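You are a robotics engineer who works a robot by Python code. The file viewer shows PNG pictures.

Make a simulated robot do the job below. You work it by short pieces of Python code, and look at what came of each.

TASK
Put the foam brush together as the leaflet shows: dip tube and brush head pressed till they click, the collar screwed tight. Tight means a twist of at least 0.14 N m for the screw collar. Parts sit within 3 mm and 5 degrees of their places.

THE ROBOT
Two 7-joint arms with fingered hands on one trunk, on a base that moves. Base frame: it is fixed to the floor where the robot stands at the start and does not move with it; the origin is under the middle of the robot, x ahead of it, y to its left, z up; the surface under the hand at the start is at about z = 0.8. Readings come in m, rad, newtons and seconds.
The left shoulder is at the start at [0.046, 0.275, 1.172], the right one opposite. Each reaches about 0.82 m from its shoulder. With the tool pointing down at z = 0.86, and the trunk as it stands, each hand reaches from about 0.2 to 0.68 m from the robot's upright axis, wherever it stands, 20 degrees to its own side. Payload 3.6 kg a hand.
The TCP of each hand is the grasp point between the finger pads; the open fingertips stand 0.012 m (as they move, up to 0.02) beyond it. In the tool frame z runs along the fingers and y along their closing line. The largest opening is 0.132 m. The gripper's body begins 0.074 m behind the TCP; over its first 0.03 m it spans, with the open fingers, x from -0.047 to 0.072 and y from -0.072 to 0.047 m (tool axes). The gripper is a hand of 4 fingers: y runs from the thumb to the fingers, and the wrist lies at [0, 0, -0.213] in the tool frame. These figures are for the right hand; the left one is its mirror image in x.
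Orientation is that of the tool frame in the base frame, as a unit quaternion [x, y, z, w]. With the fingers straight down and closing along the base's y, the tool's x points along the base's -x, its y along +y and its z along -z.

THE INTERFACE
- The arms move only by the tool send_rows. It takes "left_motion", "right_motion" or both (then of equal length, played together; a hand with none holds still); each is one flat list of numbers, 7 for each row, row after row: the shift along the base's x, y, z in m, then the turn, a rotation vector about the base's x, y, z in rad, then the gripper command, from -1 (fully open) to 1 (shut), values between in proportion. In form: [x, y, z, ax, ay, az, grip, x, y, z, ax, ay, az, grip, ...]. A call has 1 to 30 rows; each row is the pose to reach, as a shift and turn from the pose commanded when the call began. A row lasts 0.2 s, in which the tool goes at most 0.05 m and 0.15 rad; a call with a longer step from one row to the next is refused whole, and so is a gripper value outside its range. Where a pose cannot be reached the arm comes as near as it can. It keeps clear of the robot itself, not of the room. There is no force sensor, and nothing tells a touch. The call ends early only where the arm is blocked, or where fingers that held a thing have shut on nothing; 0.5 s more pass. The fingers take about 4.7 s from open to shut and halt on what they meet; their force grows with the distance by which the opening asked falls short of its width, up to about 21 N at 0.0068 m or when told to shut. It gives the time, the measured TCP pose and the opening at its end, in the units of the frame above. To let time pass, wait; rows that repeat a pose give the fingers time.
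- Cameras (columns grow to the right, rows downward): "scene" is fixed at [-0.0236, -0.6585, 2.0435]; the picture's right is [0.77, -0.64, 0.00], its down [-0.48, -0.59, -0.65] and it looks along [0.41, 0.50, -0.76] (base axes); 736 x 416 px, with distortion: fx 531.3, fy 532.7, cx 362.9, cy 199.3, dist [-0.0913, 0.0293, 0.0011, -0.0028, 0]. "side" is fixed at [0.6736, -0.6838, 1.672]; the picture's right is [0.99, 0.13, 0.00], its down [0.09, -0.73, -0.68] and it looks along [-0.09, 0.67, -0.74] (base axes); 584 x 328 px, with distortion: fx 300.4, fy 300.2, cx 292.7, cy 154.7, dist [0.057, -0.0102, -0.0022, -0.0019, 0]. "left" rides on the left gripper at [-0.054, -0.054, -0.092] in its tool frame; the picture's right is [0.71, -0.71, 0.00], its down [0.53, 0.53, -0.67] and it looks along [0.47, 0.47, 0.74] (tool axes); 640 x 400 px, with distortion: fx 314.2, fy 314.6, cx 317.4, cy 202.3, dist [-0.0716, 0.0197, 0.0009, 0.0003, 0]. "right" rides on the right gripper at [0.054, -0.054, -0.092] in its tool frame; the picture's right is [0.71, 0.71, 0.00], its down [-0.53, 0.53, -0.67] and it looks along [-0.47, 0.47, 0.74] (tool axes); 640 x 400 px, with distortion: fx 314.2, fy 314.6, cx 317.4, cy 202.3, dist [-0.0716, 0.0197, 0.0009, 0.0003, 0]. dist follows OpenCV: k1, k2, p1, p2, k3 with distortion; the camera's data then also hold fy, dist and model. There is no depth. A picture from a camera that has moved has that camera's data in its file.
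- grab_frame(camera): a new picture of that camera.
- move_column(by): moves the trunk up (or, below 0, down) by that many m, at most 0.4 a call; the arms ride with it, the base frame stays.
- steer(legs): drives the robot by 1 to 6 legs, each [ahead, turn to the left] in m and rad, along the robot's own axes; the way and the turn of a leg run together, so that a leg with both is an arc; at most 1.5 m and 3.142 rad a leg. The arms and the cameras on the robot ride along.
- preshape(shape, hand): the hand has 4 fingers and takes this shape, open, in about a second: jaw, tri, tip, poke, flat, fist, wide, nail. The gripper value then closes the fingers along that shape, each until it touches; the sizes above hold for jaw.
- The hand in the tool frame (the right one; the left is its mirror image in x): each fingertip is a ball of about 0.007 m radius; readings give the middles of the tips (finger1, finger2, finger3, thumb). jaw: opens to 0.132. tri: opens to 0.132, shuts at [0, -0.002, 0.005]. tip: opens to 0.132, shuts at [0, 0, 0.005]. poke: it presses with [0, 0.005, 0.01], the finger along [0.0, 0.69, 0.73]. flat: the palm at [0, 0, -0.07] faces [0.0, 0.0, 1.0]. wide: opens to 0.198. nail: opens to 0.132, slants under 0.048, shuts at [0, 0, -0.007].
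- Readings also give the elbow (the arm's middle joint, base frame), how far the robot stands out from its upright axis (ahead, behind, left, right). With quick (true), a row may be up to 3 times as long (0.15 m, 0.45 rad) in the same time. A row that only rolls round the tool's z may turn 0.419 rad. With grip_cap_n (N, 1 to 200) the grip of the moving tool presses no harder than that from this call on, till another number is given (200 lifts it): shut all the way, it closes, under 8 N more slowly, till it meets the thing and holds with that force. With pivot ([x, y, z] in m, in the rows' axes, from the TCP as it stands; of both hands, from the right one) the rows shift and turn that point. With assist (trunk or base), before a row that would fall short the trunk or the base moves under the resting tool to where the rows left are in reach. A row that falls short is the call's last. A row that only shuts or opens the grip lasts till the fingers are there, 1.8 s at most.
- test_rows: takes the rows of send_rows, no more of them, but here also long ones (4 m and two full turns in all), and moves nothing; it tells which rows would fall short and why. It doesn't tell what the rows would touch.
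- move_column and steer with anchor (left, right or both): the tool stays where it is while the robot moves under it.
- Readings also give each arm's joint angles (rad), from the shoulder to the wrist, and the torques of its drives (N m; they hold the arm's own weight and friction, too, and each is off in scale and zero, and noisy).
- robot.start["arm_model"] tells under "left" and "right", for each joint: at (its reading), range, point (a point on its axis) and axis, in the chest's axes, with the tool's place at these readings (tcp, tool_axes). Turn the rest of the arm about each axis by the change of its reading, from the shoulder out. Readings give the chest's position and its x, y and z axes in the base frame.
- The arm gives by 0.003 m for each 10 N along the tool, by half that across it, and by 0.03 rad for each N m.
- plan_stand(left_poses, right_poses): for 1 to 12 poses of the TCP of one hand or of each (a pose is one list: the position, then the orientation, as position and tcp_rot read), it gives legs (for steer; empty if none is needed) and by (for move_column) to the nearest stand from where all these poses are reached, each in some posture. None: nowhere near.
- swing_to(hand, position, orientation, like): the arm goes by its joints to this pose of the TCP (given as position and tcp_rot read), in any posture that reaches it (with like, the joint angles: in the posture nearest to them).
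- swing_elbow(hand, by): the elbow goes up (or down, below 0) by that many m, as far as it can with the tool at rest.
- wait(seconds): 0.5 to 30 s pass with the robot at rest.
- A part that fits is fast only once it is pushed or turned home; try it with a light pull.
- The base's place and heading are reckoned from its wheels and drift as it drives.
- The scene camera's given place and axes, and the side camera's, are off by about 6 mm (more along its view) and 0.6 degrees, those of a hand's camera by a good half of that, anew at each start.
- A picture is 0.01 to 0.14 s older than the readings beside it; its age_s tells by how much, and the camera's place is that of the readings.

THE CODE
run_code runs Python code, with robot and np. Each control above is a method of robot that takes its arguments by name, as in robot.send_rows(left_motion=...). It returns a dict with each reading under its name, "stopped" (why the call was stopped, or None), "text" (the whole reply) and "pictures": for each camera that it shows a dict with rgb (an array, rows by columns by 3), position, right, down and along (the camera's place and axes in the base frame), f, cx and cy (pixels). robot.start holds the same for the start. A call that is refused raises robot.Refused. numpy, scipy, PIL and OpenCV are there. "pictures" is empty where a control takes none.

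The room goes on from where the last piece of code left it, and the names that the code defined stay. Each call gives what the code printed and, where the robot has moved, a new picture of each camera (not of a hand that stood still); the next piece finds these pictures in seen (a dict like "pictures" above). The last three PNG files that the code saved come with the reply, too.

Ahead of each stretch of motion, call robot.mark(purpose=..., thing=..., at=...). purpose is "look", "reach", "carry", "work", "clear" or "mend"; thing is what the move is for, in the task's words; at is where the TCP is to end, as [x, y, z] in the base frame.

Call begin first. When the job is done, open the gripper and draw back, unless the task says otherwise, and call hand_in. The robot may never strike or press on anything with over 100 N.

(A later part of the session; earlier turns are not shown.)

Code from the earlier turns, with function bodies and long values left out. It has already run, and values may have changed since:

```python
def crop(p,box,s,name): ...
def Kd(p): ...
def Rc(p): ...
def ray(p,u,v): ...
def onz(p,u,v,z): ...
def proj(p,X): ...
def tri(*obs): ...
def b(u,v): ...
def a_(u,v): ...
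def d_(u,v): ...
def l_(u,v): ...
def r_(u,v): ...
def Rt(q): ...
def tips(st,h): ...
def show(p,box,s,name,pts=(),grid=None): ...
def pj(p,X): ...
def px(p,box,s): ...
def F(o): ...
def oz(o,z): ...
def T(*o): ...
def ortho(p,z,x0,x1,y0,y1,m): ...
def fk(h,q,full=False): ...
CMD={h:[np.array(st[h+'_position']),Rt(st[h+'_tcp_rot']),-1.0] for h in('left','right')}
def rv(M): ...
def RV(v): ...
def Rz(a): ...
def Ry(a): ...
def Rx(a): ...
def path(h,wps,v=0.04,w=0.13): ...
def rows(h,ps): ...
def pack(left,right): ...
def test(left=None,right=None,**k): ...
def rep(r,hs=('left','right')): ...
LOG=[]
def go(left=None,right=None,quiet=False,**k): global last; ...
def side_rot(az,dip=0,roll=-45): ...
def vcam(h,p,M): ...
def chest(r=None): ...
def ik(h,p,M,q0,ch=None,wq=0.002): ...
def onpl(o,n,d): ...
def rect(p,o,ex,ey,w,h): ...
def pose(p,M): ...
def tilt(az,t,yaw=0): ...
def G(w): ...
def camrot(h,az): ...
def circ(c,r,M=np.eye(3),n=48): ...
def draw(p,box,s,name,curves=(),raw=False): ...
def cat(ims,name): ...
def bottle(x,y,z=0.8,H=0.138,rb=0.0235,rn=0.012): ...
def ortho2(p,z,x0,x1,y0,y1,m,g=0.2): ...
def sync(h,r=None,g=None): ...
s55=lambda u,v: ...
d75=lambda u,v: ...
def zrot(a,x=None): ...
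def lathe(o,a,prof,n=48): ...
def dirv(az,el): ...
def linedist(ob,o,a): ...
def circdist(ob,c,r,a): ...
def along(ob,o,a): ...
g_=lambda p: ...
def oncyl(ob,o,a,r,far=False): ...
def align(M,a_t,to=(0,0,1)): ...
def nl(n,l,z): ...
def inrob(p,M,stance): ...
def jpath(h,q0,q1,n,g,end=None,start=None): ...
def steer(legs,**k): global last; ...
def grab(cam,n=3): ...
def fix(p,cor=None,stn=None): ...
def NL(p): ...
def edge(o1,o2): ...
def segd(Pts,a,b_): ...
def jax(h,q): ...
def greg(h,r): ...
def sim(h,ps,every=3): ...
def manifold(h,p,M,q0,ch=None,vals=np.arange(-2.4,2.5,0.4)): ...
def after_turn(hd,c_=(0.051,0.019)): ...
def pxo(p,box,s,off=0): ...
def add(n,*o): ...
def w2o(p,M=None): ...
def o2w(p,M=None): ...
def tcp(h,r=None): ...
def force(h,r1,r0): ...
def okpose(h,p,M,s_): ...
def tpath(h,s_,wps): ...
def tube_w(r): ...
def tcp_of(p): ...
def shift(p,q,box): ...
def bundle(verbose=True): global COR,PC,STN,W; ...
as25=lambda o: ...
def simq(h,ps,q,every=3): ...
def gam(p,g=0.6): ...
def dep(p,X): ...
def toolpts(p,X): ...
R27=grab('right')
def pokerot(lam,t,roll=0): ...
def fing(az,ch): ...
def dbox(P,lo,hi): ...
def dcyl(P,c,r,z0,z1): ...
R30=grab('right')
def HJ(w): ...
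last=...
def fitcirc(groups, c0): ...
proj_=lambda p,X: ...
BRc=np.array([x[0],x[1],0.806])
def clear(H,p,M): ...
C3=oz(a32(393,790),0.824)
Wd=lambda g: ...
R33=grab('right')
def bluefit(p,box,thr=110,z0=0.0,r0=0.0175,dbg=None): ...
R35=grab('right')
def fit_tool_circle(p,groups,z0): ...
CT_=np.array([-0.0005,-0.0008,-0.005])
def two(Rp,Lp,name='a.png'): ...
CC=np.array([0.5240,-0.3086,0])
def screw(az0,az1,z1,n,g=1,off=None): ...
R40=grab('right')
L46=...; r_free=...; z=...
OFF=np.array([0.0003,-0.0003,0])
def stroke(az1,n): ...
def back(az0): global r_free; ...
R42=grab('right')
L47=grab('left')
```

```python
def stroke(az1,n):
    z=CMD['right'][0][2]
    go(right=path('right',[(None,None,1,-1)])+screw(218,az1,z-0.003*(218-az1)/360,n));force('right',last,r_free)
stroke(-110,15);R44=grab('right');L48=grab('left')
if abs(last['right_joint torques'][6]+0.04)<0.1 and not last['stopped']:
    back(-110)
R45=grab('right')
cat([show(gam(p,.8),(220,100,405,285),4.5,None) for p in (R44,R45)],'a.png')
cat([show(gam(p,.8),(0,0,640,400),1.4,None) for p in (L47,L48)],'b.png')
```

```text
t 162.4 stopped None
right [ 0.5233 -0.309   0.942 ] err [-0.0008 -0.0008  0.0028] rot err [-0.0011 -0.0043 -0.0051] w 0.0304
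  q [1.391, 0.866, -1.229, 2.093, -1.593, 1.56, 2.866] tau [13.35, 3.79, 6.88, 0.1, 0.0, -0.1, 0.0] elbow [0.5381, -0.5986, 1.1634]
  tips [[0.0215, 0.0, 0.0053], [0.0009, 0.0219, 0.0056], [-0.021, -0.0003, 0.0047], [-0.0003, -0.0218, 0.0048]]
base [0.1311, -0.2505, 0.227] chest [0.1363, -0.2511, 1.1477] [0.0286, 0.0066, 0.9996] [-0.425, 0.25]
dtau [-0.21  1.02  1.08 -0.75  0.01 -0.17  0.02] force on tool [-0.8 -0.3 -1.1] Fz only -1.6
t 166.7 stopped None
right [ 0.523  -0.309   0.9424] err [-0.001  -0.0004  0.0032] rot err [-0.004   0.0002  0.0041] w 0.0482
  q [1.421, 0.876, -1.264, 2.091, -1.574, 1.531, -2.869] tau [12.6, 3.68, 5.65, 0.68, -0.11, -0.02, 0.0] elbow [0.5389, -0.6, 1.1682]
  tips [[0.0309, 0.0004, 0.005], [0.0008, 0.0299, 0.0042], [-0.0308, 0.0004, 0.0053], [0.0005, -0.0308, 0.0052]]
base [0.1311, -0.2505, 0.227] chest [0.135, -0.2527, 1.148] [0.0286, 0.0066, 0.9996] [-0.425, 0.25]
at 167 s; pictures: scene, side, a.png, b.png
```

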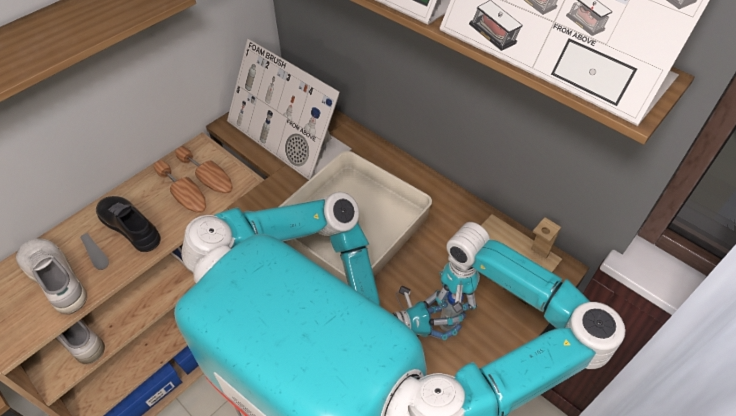

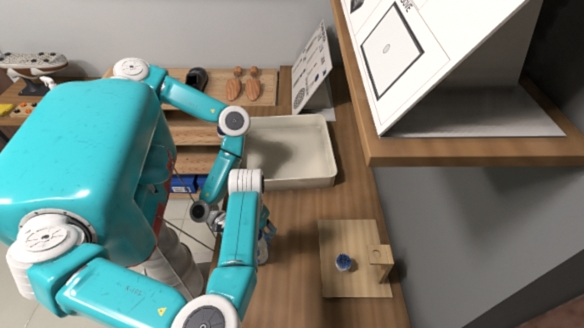

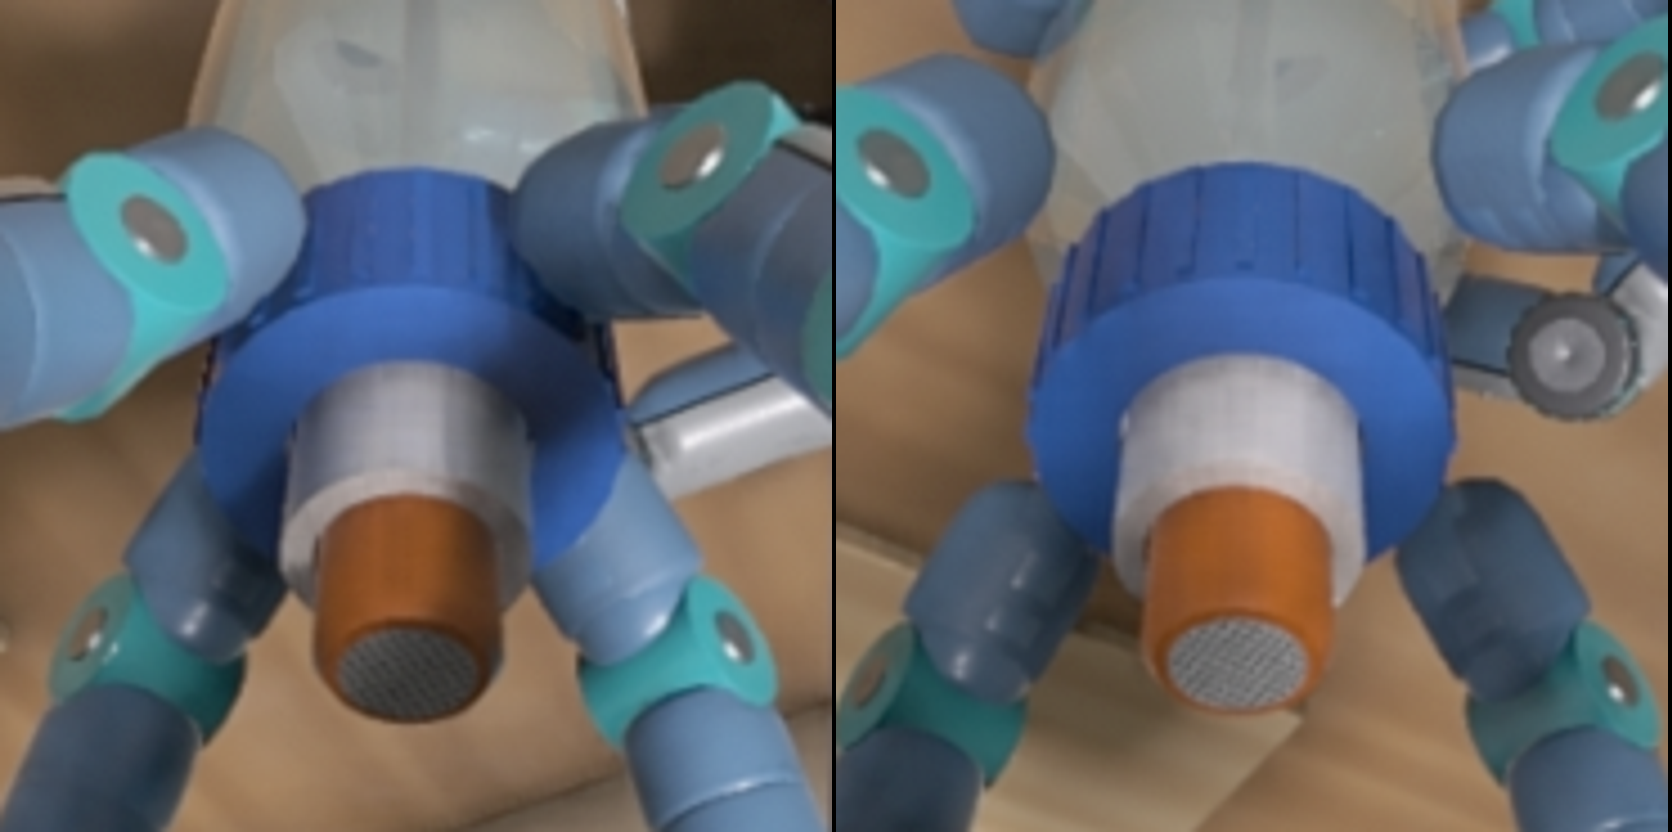

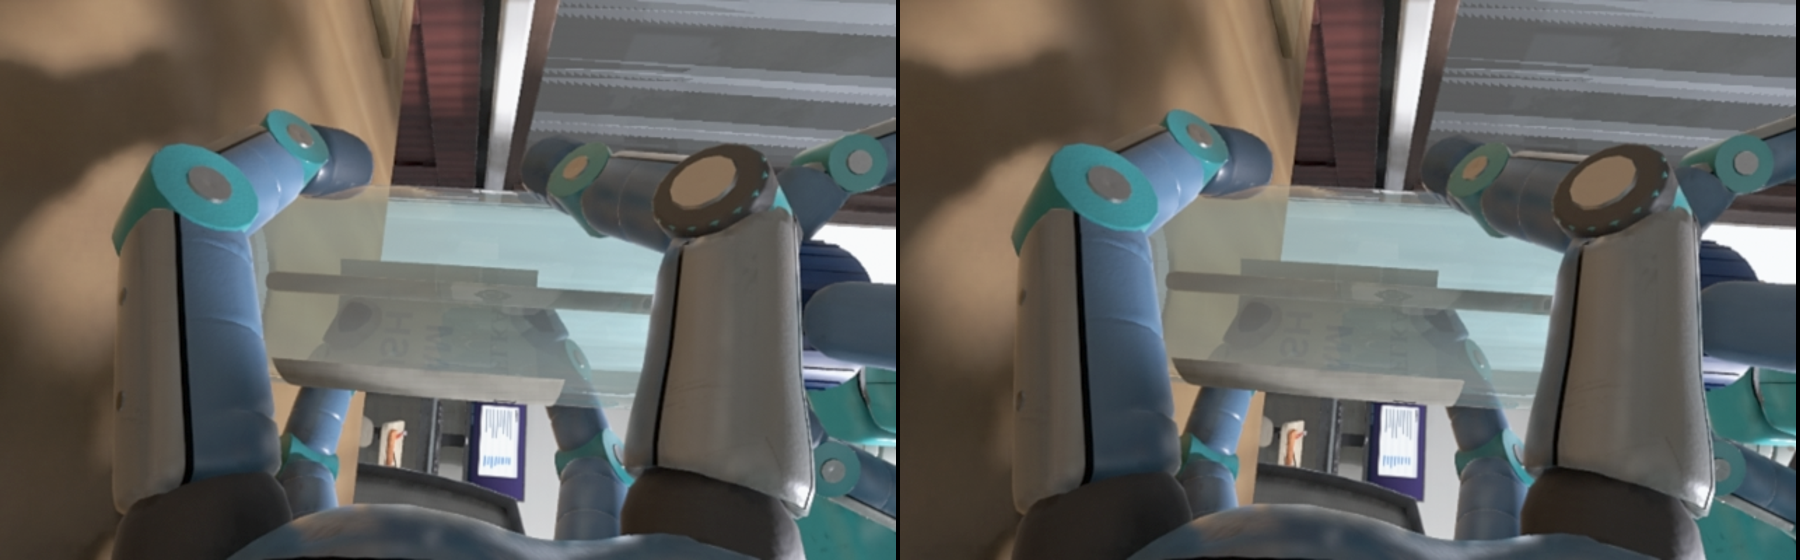

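```python
def edge_z(o,axis,r):
    "height of a point on the near (r>0) or far (r<0) side of a vertical cylinder"
    a,d=ray(*F(o));D=np.linalg.norm(a[:2]-np.array(axis)[:2])-r
    return a[2]+d[2]*D/np.linalg.norm(d[:2])
ax44=toolpts(R44,[[0.0,0.0,-0.005]])[0];f_=px(R44,(220,100),4.5)
print('protrusion',edge_z(f_(410,467),ax44,0.0097)-edge_z(f_(410,362),ax44,0.010))
ax=toolpts(R35,[CT_])[0];f_=pxo(R35,(230,110),4,684);print('plate',edge_z(f_(1005,431),ax,-0.010)-edge_z(f_(1005,412),ax,-0.010))
f_=px(R33,(210,90),6);print('plate',edge_z(f_(628,752),C3,-0.010)-edge_z(f_(628,720),C3,-0.010))
f_=px(R27,(265,70),6);ax=[0.5235,-0.3103];print('spigot',edge_z(f_(258,350),ax,0.0097)-edge_z(f_(260,252),ax,0.0097))
cat([show(gam(R27,.7),(285,95,335,145),16,None),show(gam(R44,.7),(285,165,335,215),16,None)],'a.png')
print([ (round(r['t'],1),r['right_joint torques'][6]) for r in LOG[-16:]])
```

```text
protrusion 0.011758664488482395
plate 0.0026810971791337845
plate 0.0030540332277012583
spigot 0.01610136919401073
[(116.0, -0.03), (118.9, -0.11), (123.4, -0.01), (128.0, -0.03), (130.6, -0.05), (131.9, -0.1), (136.4, -0.05), (137.7, -0.06), (139.2, -0.07), (142.1, 0.01), (144.2, -0.08), (148.5, 0.0), (153.4, -0.07), (157.7, -0.02), (162.4, 0.0), (166.7, 0.0)]
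at 167 s; pictures: a.png
```

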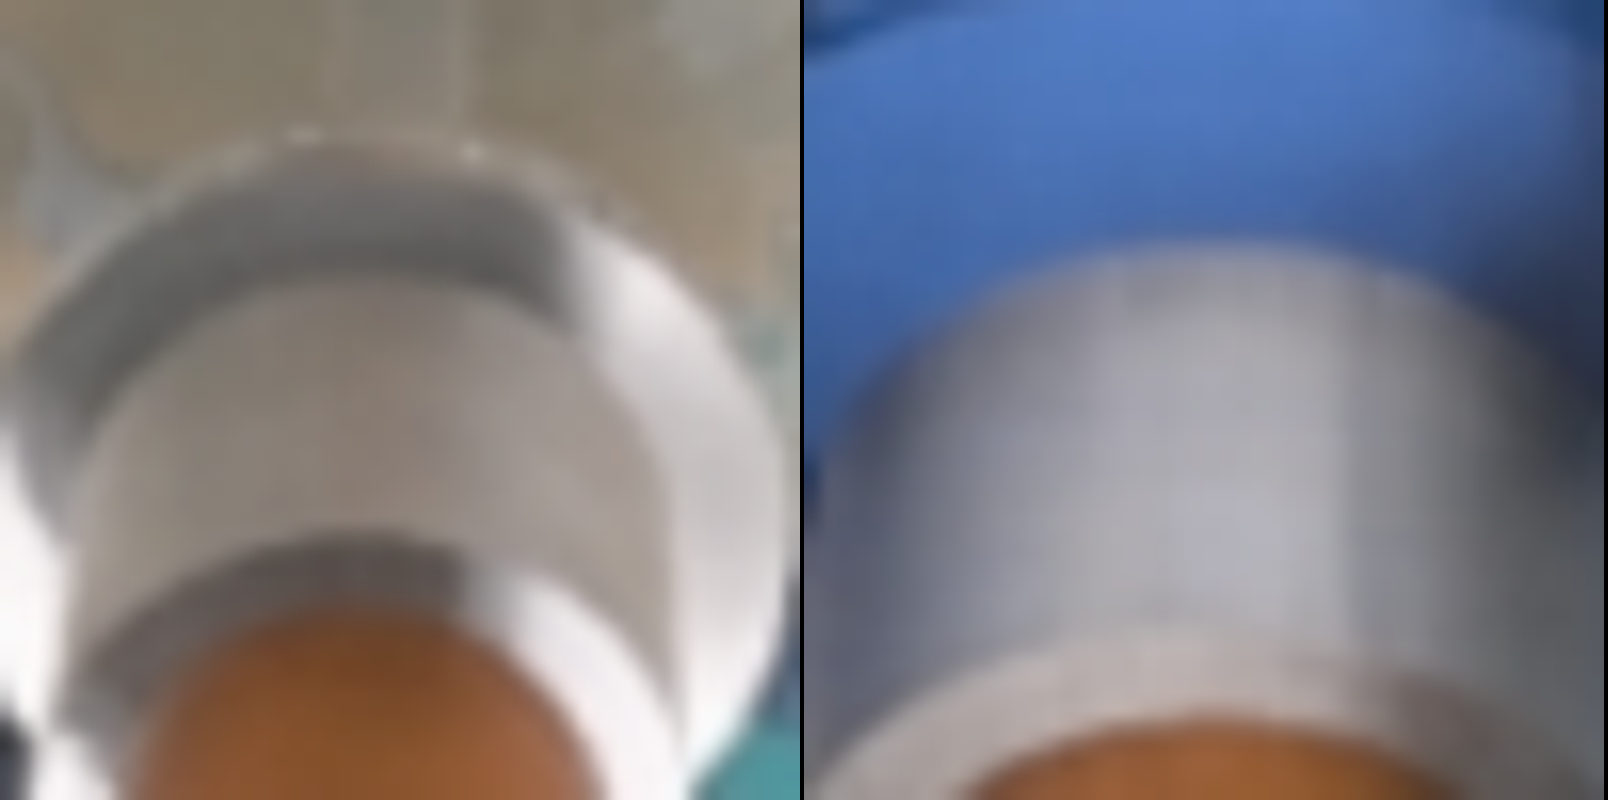

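```python
az=128;stroke(az,5);pics=[grab('right')]
while last['right_joint torques'][6]<0.06 and az>-90 and not last['stopped']:
    z=CMD['right'][0][2];go(right=screw(az,az-36,z-0.0003,3),quiet=True);az-=36;pics.append(grab('right'))
    print(az,last['right_joint torques'],last['right_joint angles'][6],rv(Rt(last['right_tcp_rot'])@CMD['right'][1].T).round(4))
rep(last);L49=grab('left')
cat([show(gam(p,.8),(220,100,405,285),4.5,None) for p in (pics[0],pics[-1])],'a.png')
cat([show(gam(p,.8),(0,0,640,400),1.4,None) for p in (L48,L49)],'b.png')
print(robot.grab_frame(camera='right').keys())
```

```text
t 169.2 stopped None
right [ 0.5231 -0.3098  0.9397] err [-0.0012 -0.0009  0.0013] rot err [ 0.0002  0.0028 -0.0038] w 0.0308
  q [1.414, 0.878, -1.258, 2.093, -1.58, 1.529, -1.293] tau [13.4, 3.96, 6.7, 0.63, -0.04, -0.01, -0.04] elbow [0.5394, -0.6017, 1.1648]
  tips [[0.0214, 0.0001, 0.0055], [0.0004, 0.0222, 0.0042], [-0.0214, -0.0002, 0.0041], [0.0001, -0.021, 0.005]]
base [0.1311, -0.2505, 0.227] chest [0.135, -0.2527, 1.1484] [0.0286, 0.0066, 0.9996] [-0.425, 0.25]
dtau [ 0.81  0.27  1.05 -0.07  0.07  0.02 -0.04] force on tool [ 0.2  0.1 -3.1] Fz only -3.0
92 [13.12, 4.16, 6.52, 0.05, -0.06, -0.03, 0.17] -0.679 [0.0057 0.0069 0.0068]
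t 170.3 stopped None
left [ 0.5315 -0.3123  0.8589] err [-0.0004  0.0013 -0.0006] rot err [-0.0013 -0.0001 -0.0088] w 0.0574
  q [1.389, -0.012, -2.046, 1.689, -0.405, -1.485, -0.164] tau [11.06, 2.69, 4.18, 1.42, 0.07, -0.32, 0.08] elbow [0.405, -0.0048, 1.0598]
  tips [[-0.0351, -0.0002, 0.0039], [-0.0005, 0.0356, 0.0043], [0.0334, 0.0001, 0.0046], [0.0004, -0.0334, 0.0051]]
right [ 0.5234 -0.31    0.9396] err [-0.0006 -0.001   0.0015] rot err [0.0057 0.0069 0.0068] w 0.0306
  q [1.403, 0.878, -1.248, 2.091, -1.581, 1.534, -0.679] tau [13.12, 4.16, 6.52, 0.05, -0.06, -0.03, 0.17] elbow [0.5369, -0.5997, 1.1653]
  tips [[0.0214, 0.0001, 0.0055], [-0.0005, 0.0205, 0.0046], [-0.0227, -0.0004, 0.0048], [0.0001, -0.021, 0.005]]
base [0.1311, -0.2505, 0.227] chest [0.135, -0.2527, 1.1484] [0.0286, 0.0066, 0.9996] [-0.425, 0.25]
dict_keys(['stopped', 'text', 'taken', 'pictures'])
at 170 s; pictures: scene, right, side, a.png, b.png
```

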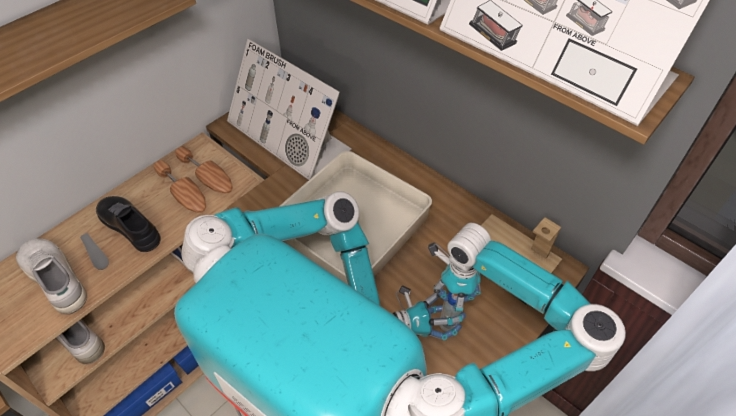

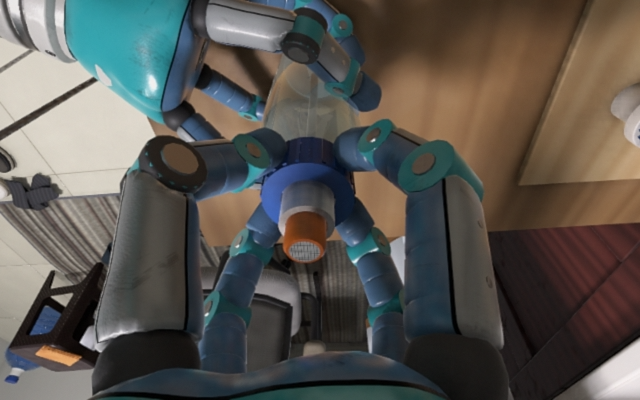

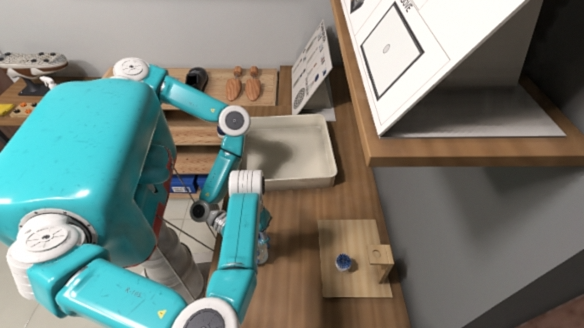

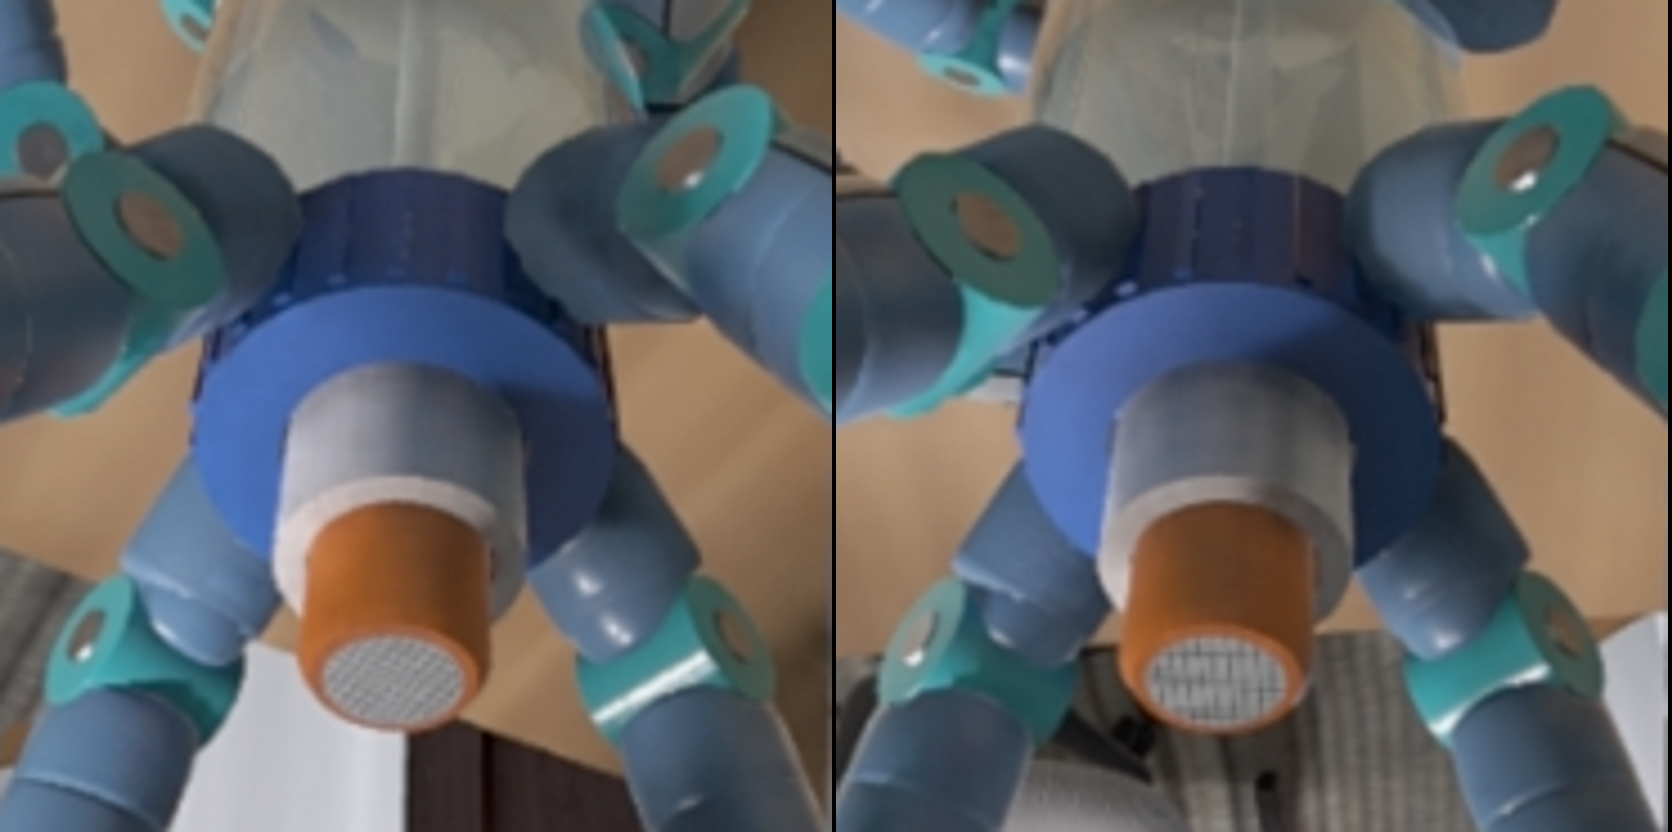

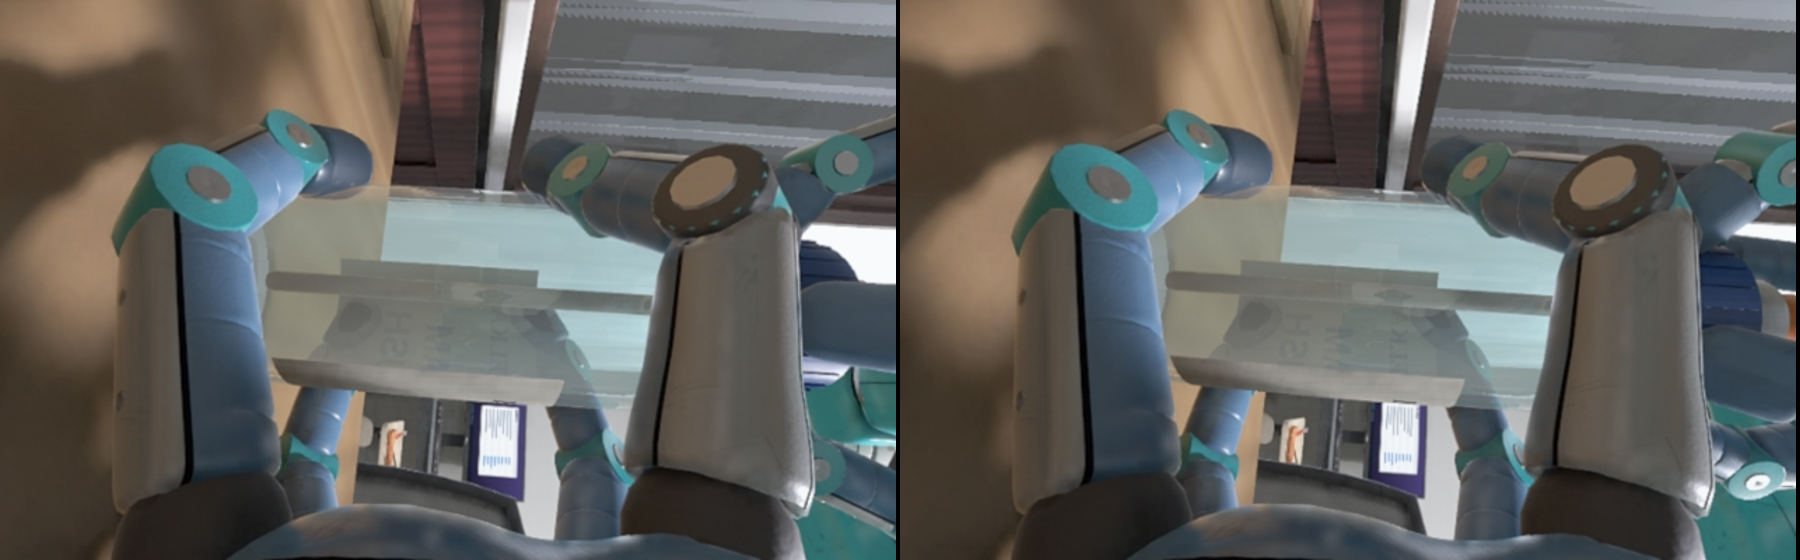

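```python
for i in range(3):
    r=robot.wait(seconds=0.5);print(r['right_joint torques'],r['left_joint torques'],r['right_joint angles'][6])
last=r
b=[r['right_joint torques'][6] for r in LOG[-18:-1]];print(np.mean(b),np.std(b))
```

```text
[13.66, 3.88, 6.36, 0.1, -0.05, 0.07, 0.15] [10.66, 2.49, 4.27, 1.12, 0.15, -0.5, 0.04] -0.681
[13.56, 3.63, 6.36, 0.23, -0.06, 0.09, 0.19] [10.74, 2.43, 4.22, 1.2, 0.14, -0.47, 0.06] -0.681
[13.59, 3.78, 6.32, 0.23, -0.06, 0.07, 0.2] [10.76, 2.49, 4.23, 1.18, 0.11, -0.45, 0.05] -0.681
-0.04176470588235295 0.03535289223839228
at 172 s; pictures: scene, side
```

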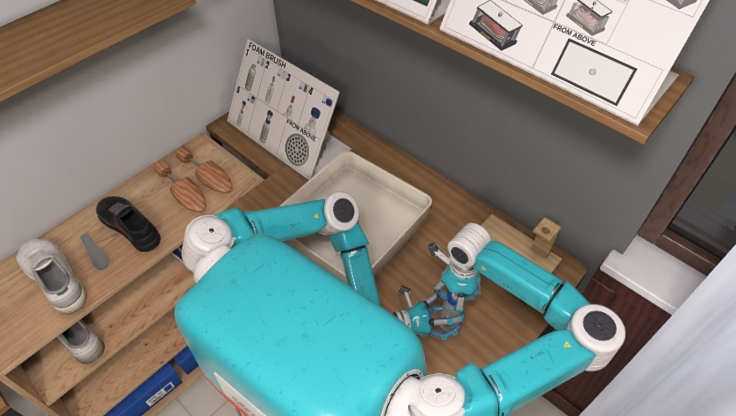

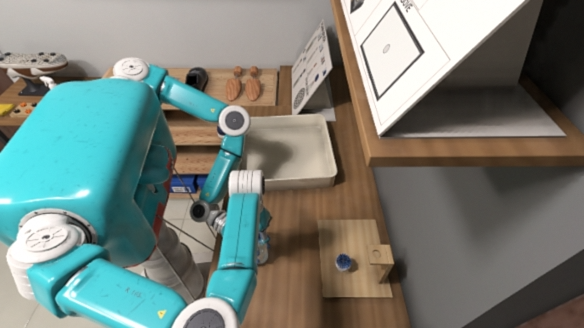

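```python
a,M=tcp('left')
cv_=[circ(a+M[:,2]*z,0.044,M,72) for z in(-0.074,-0.09,-0.11,-0.13)]
cat([draw(R45,(380,0,640,170),4,None,cv_),draw(pics[-1],(20,0,240,170),4,None,cv_)],'a.png')
cat([draw(pics[0],(120,0,420,150),4,None,cv_)],'b.png')
top=[[nl(n,l,z) for n in np.arange(0.768,0.828,0.003) for l in(-0.462,-0.413)]+[nl(0.768,l,z) for l in np.arange(-0.462,-0.412,0.003)] for z in (0.936,0.942)]
cat([draw(R30,(0,230,170,400),5,None,top),draw(R45,(40,330,110,400),12,None,top)],'c.png')
```

```text
at 172 s; pictures: a.png, b.png, c.png
```

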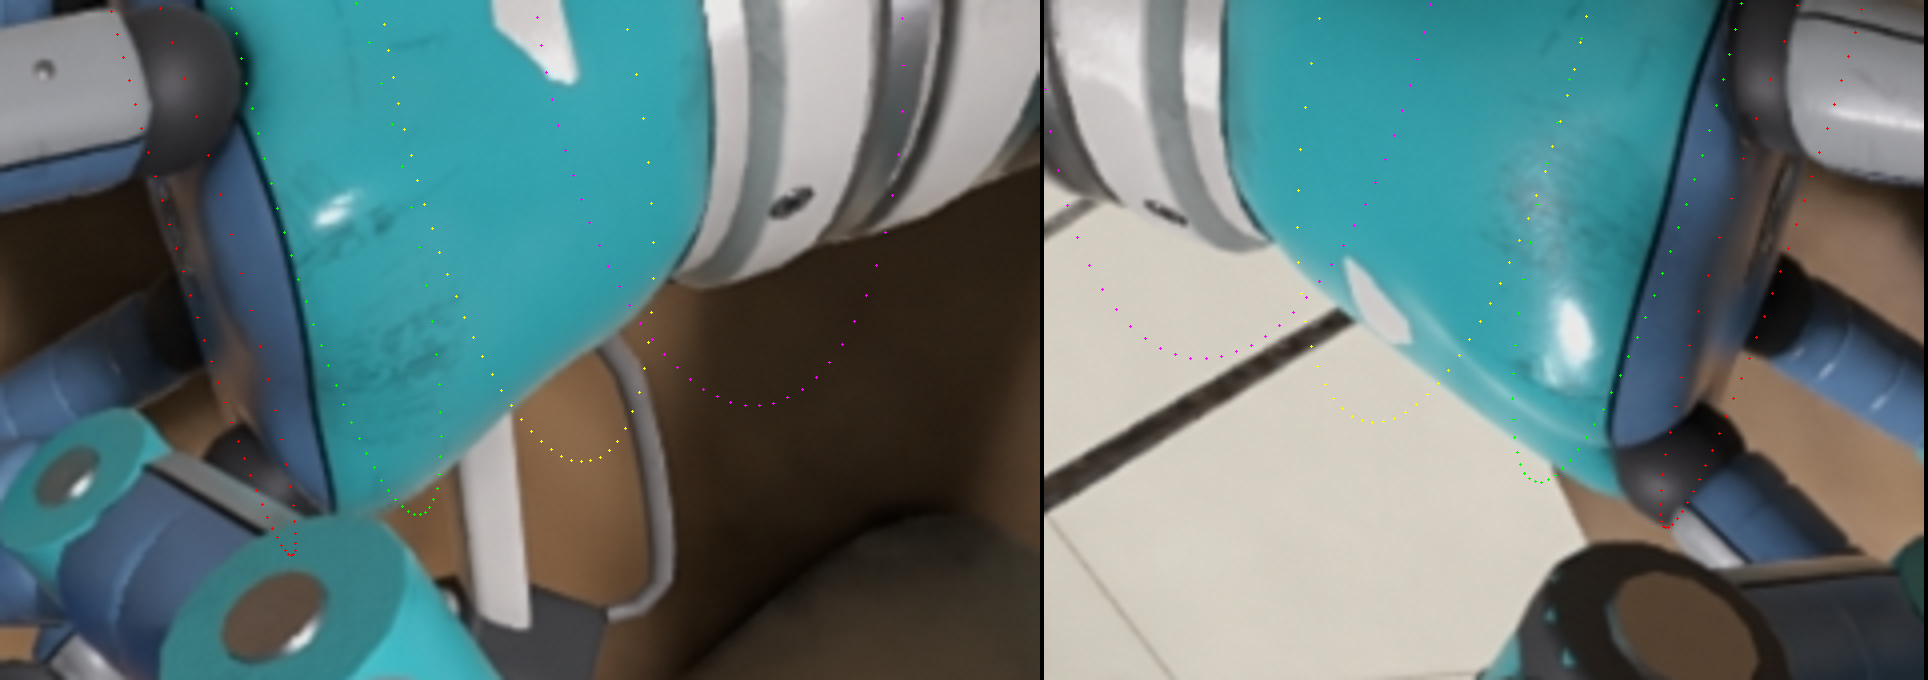

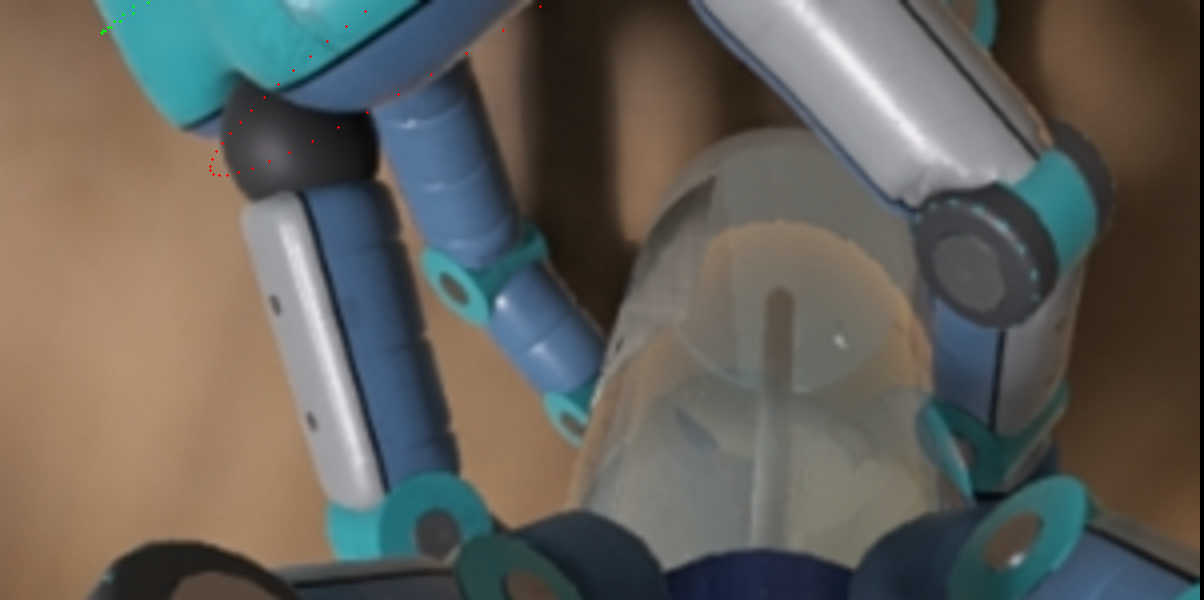

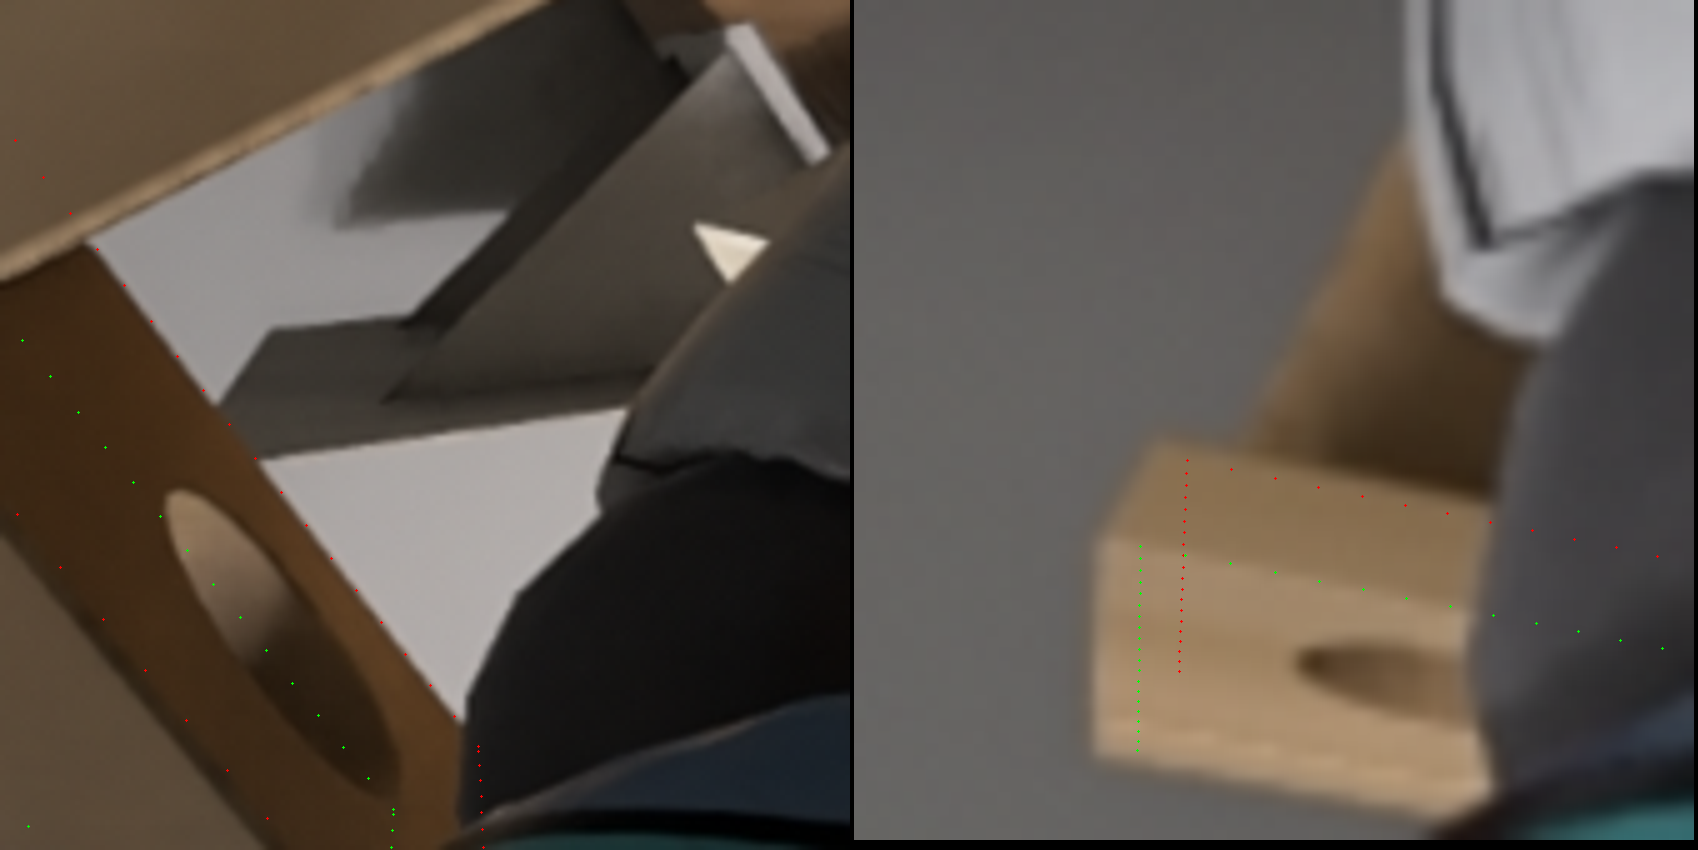

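```python
BODY=[[0.036*np.cos(t),0.036*np.sin(t),z,0.008] for t in np.arange(0,6.28,.1) for z in(-0.082,-0.09,-0.098,-0.106)]+[[0,0,z,0.034] for z in(-0.12,-0.135,-0.15)]+[[0,0,z,0.046] for z in(-0.19,-0.22)]+[[0.058,-0.058,-0.102,0.024]]
def HJ(w):
    r=w/2+0.006;ch=[(0.033,-0.08,0.011),(0.0245+r*0.48+0.004,-0.039,0.0125),(r+0.0185-0.32*r,-0.012,0.009),(r,0.005,0.0075)]
    return np.array(sum([fing(a,ch) for a in(0,90,180,270)],[])+BODY)
MB=camrot('right',124);PB=np.array([BRc[0]+0.0013,BRc[1]+0.0008,0.819]);da=dirv(34,0)
for w in (0.085,0.095): print(w,np.array([clear(HJ(w),np.r_[BRc[:2],0.8215]-da*s+[0,0,s*0.3],MB) for s in np.arange(0,0.07,0.004)]).min(0).round(4))
p=CMD['right'][0]
ps1=path('right',[(None,None,G(0.05),-1),(p+[0,0,0.055],camrot('right',100),G(0.065),-3)])
robot.mark(purpose='clear',thing='screw collar',at=list(map(float,ps1[-1][0])))
PRE=PB-da*0.07+[0,0,0.025]
ps=path('right',[(None,None,G(0.05),-1),(p+[0,0,0.055],camrot('right',100),G(0.065),-3),([0.60,-0.335,0.99],camrot('right',108),G(0.08),-3),(PRE+[-0.02,0,0.05],camrot('right',120),G(0.095),-4),(PRE,MB,None,-2)])
print(np.array([clear(HJ(Wd(g)),p,M) for p,M,g in ps]).min(0))
t_=test(right=ps)['text'];print(t_);sim('right',ps)
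if t_.startswith('every'):
    go(right=ps[:1],quiet=True);R46=grab('right')
    robot.mark(purpose='reach',thing='brush head',at=list(map(float,PB)))
    go(right=ps[1:])
```

```text
0.085 [0.0033 0.0362 0.0072 0.003  0.0967]
0.095 [0.0054 0.034  0.0072 0.003  0.0945]
[0.0169 0.0955 0.0627 0.0255 0.1559]
every row is in reach
right fingertips at the last pose, as now bent (base frame): [[0.716, -0.333, 0.841], [0.732, -0.358, 0.841], [0.708, -0.375, 0.841], [0.69, -0.349, 0.841]]
[ 1.4   0.87 -1.26  2.08 -1.59  1.53 -0.67] 0.0 elbow [ 0.538 -0.598  1.163] wrist [ 0.524 -0.309  1.151]
[ 1.49  0.9  -1.18  2.08 -1.46  1.6  -0.82] 0.0 elbow [ 0.536 -0.598  1.193] wrist [ 0.524 -0.309  1.206]
[ 1.45  0.95 -1.18  1.85 -1.49  1.61 -1.24] 0.0 elbow [ 0.531 -0.616  1.189] wrist [ 0.6   -0.335  1.203]
[ 1.36  0.88 -1.26  1.57 -1.6   1.5  -1.64] 0.0 elbow [ 0.535 -0.604  1.152] wrist [ 0.669 -0.348  1.131]
[ 1.28  0.75 -1.31  1.29 -1.67  1.38 -1.94] 0.0 elbow [ 0.538 -0.577  1.113] wrist [ 0.712 -0.353  1.057]
t 176.2 stopped None
right [ 0.7123 -0.3528  0.8463] err [ 0.0002 -0.0001  0.0023] rot err [ 0.0015  0.0013 -0.0006] w 0.0935
  q [1.271, 0.759, -1.286, 1.306, -1.677, 1.403, -1.932] tau [15.37, 4.15, 5.92, 1.18, 0.05, -0.12, -0.07] elbow [0.5379, -0.5786, 1.1123]
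  tips [[0.0541, 0.0001, 0.0048], [0.0001, 0.0537, 0.005], [-0.054, 0.0002, 0.0062], [-0.0001, -0.0543, 0.0046]]
base [0.1311, -0.2505, 0.227] chest [0.1349, -0.2527, 1.1484] [0.0285, 0.0066, 0.9996] [-0.425, 0.25]
at 176 s; pictures: scene, right, side
```

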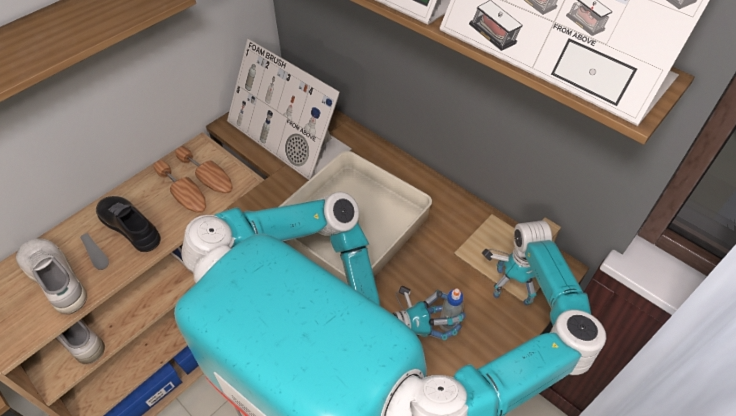

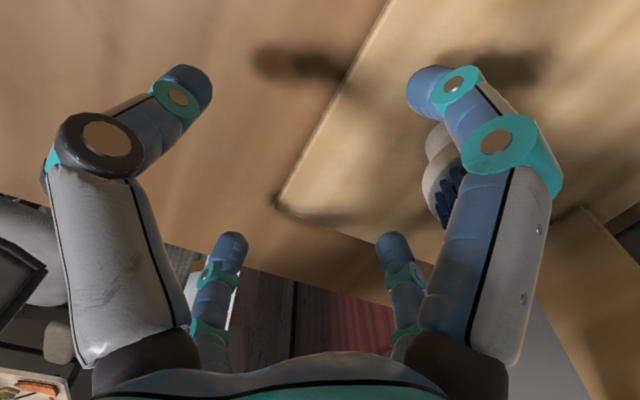

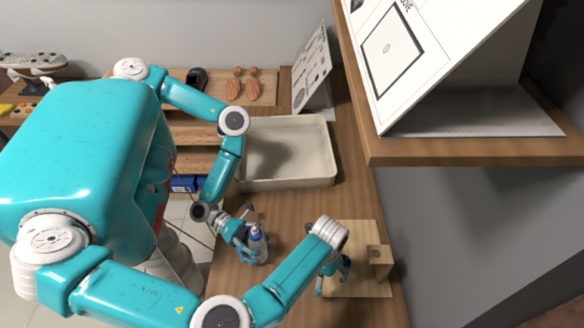

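```python
R47=grab('right');L50=grab('left')
BP=[(0.0008,0.013),(0.0295,0.022),(0.0382,0.022)]
draw(gam(R47,.8),(395,100,545,250),7,'a.png',lathe(BRc,[0,0,1],BP))
show(gam(L50,.6),(560,145,640,305),6.5,'b.png')
a,M=tcp_of(R47);f_=px(R47,(0,0),1)
for nm,uv,nrm,off in [('f1 kn',(495,141),1,-0.008),('f1 j2',(454,84),1,-0.007)]:
    n_=M[:,nrm];X=onpl(f_(*uv),n_,n_@a+off);print(nm,(M.T@(X-a)).round(4))
a,M=tcp_of(R35);f_=px(R35,(0,0),1)
for nm,uv,nrm,off in [('f1 kn',(427,161),1,-0.008),('f1 j2',(377,134),1,-0.007)]:
    n_=M[:,nrm];X=onpl(f_(*uv),n_,n_@a+off);print(nm,(M.T@(X-a)).round(4))
for w in (0.095,0.11,0.125): print(w,np.array([clear(HJ(w),np.r_[BRc[:2],0.8215]-da*s+[0,0,min(0.025,s*1.0)],MB) for s in np.arange(0,0.07,0.004)]).min(0).round(4))
```

```text
f1 kn [ 0.0589 -0.008  -0.041 ]
f1 j2 [ 0.0598 -0.007  -0.0125]
f1 kn [ 0.0455 -0.008  -0.0344]
f1 j2 [ 0.0351 -0.007  -0.0084]
0.095 [0.0074 0.034  0.0072 0.003  0.0945]
0.11 [0.011  0.0306 0.0072 0.003  0.0911]
0.125 [0.0143 0.0254 0.0072 0.003  0.0859]
at 176 s; pictures: a.png, b.png
```

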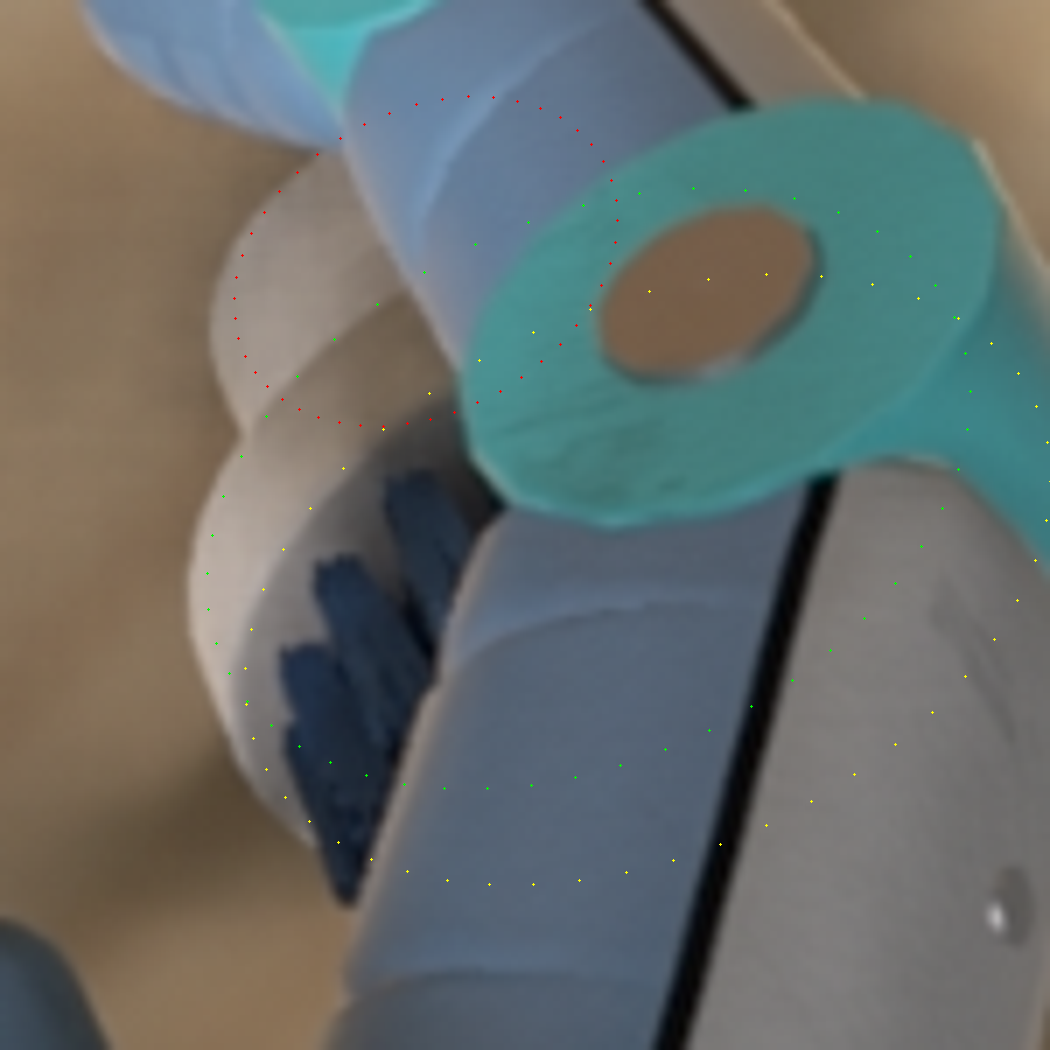

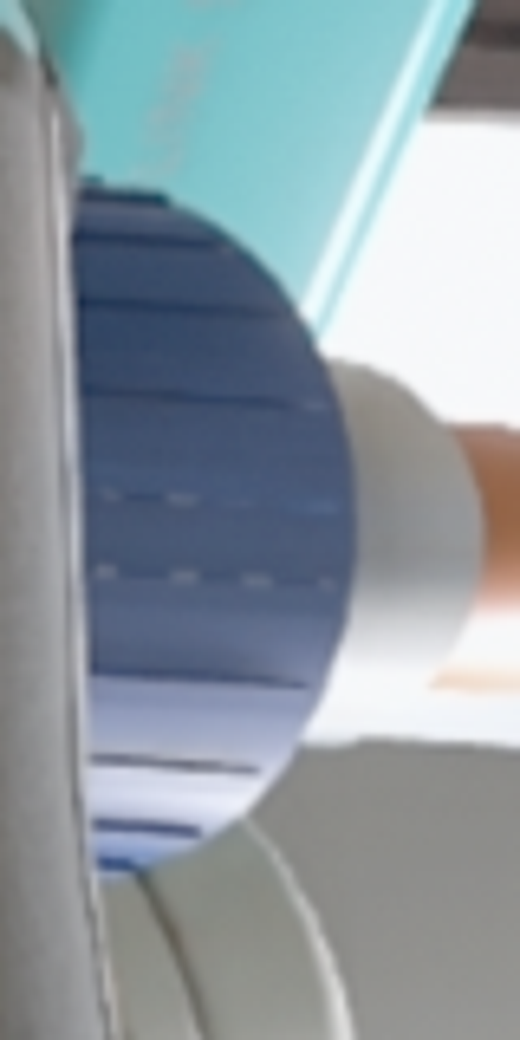

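```python
PB=np.array([BRc[0]+0.0003,BRc[1]+0.0001,0.8225])
ps=path('right',[(PB-da*0.04+[0,0,0.0215],None,G(0.105),-2),(PB-da*0.014+[0,0,0.016],None,None,-2),(PB-da*0.002+[0,0,0.006],None,G(0.09),-2),(PB,None,G(0.07),-3)])
cl=np.array([clear(HJ(Wd(g)),p+[-0.0005,-0.0003,0.002],M) for p,M,g in ps]);print(cl.min(0))
t_=test(right=ps)['text'];print(t_);r_free=last
if t_.startswith('every') and cl.min()>0.005: go(right=ps);force('right',last,r_free)
```

```text
[0.0097 0.0371 0.0064 0.006  0.0976]
every row is in reach
right fingertips at the last pose, as now bent (base frame): [[0.779, -0.262, 0.82], [0.822, -0.325, 0.819], [0.758, -0.368, 0.819], [0.716, -0.305, 0.82]]
t 178.5 stopped None
right [ 0.7688 -0.3147  0.8241] err [-0.0003 -0.0005  0.0016] rot err [ 0.0015  0.0013 -0.0006] w 0.0715
  q [1.332, 0.459, -1.292, 0.731, -1.658, 1.374, -2.204] tau [17.17, 4.1, 3.93, 0.85, -0.04, -0.05, -0.04] elbow [0.5418, -0.4823, 1.0967]
  tips [[0.0435, 0.0001, 0.004], [-0.0003, 0.0433, 0.0048], [-0.0451, 0.0009, 0.0051], [0.0, -0.042, 0.0047]]
base [0.1311, -0.2505, 0.227] chest [0.1351, -0.2526, 1.1484] [0.0286, 0.0067, 0.9996] [-0.425, 0.25]
dtau [-0.03  0.11  0.03 -0.2  -0.09  0.07  0.03] force on tool [-0.   0.4 -0.1] Fz only 0.0
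at 179 s; pictures: scene, right, side
```

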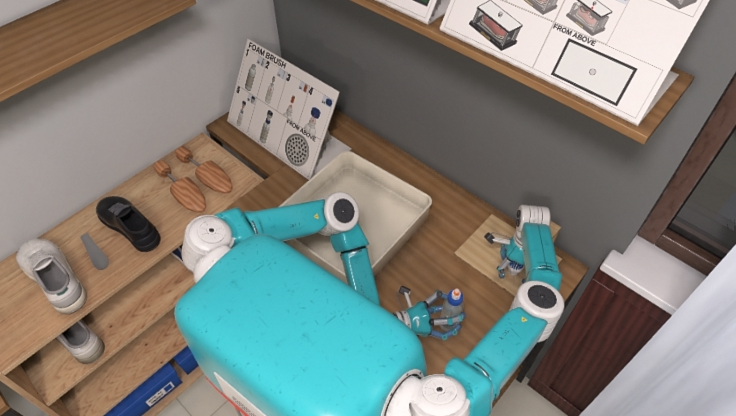

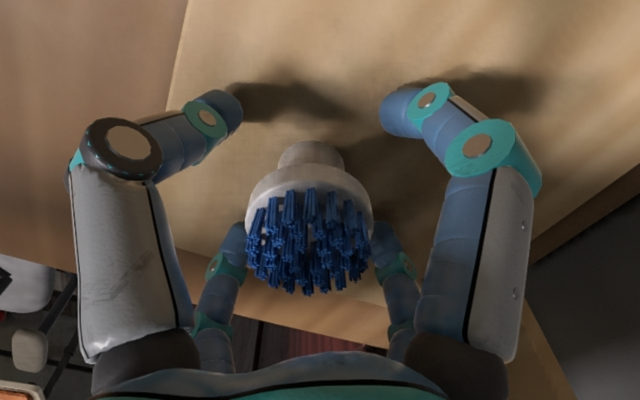

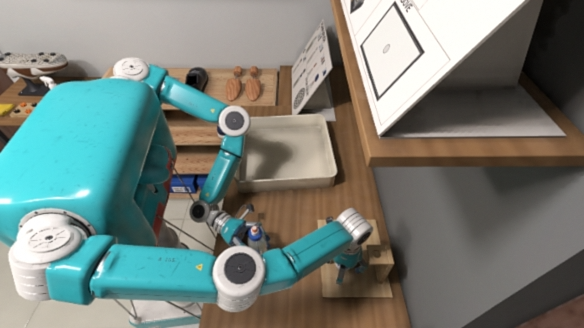

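```python
R48=grab('right');a,M=tcp_of(R48);print(a)
draw(gam(R48,.8),(190,80,440,330),4.4,'a.png',lathe(BRc,[0,0,1],BP)+lathe(np.r_[a[:2],0.806],[0,0,1],BP[:2]));
```

```text
[ 0.7694 -0.314   0.8239]
at 179 s; pictures: a.png
```

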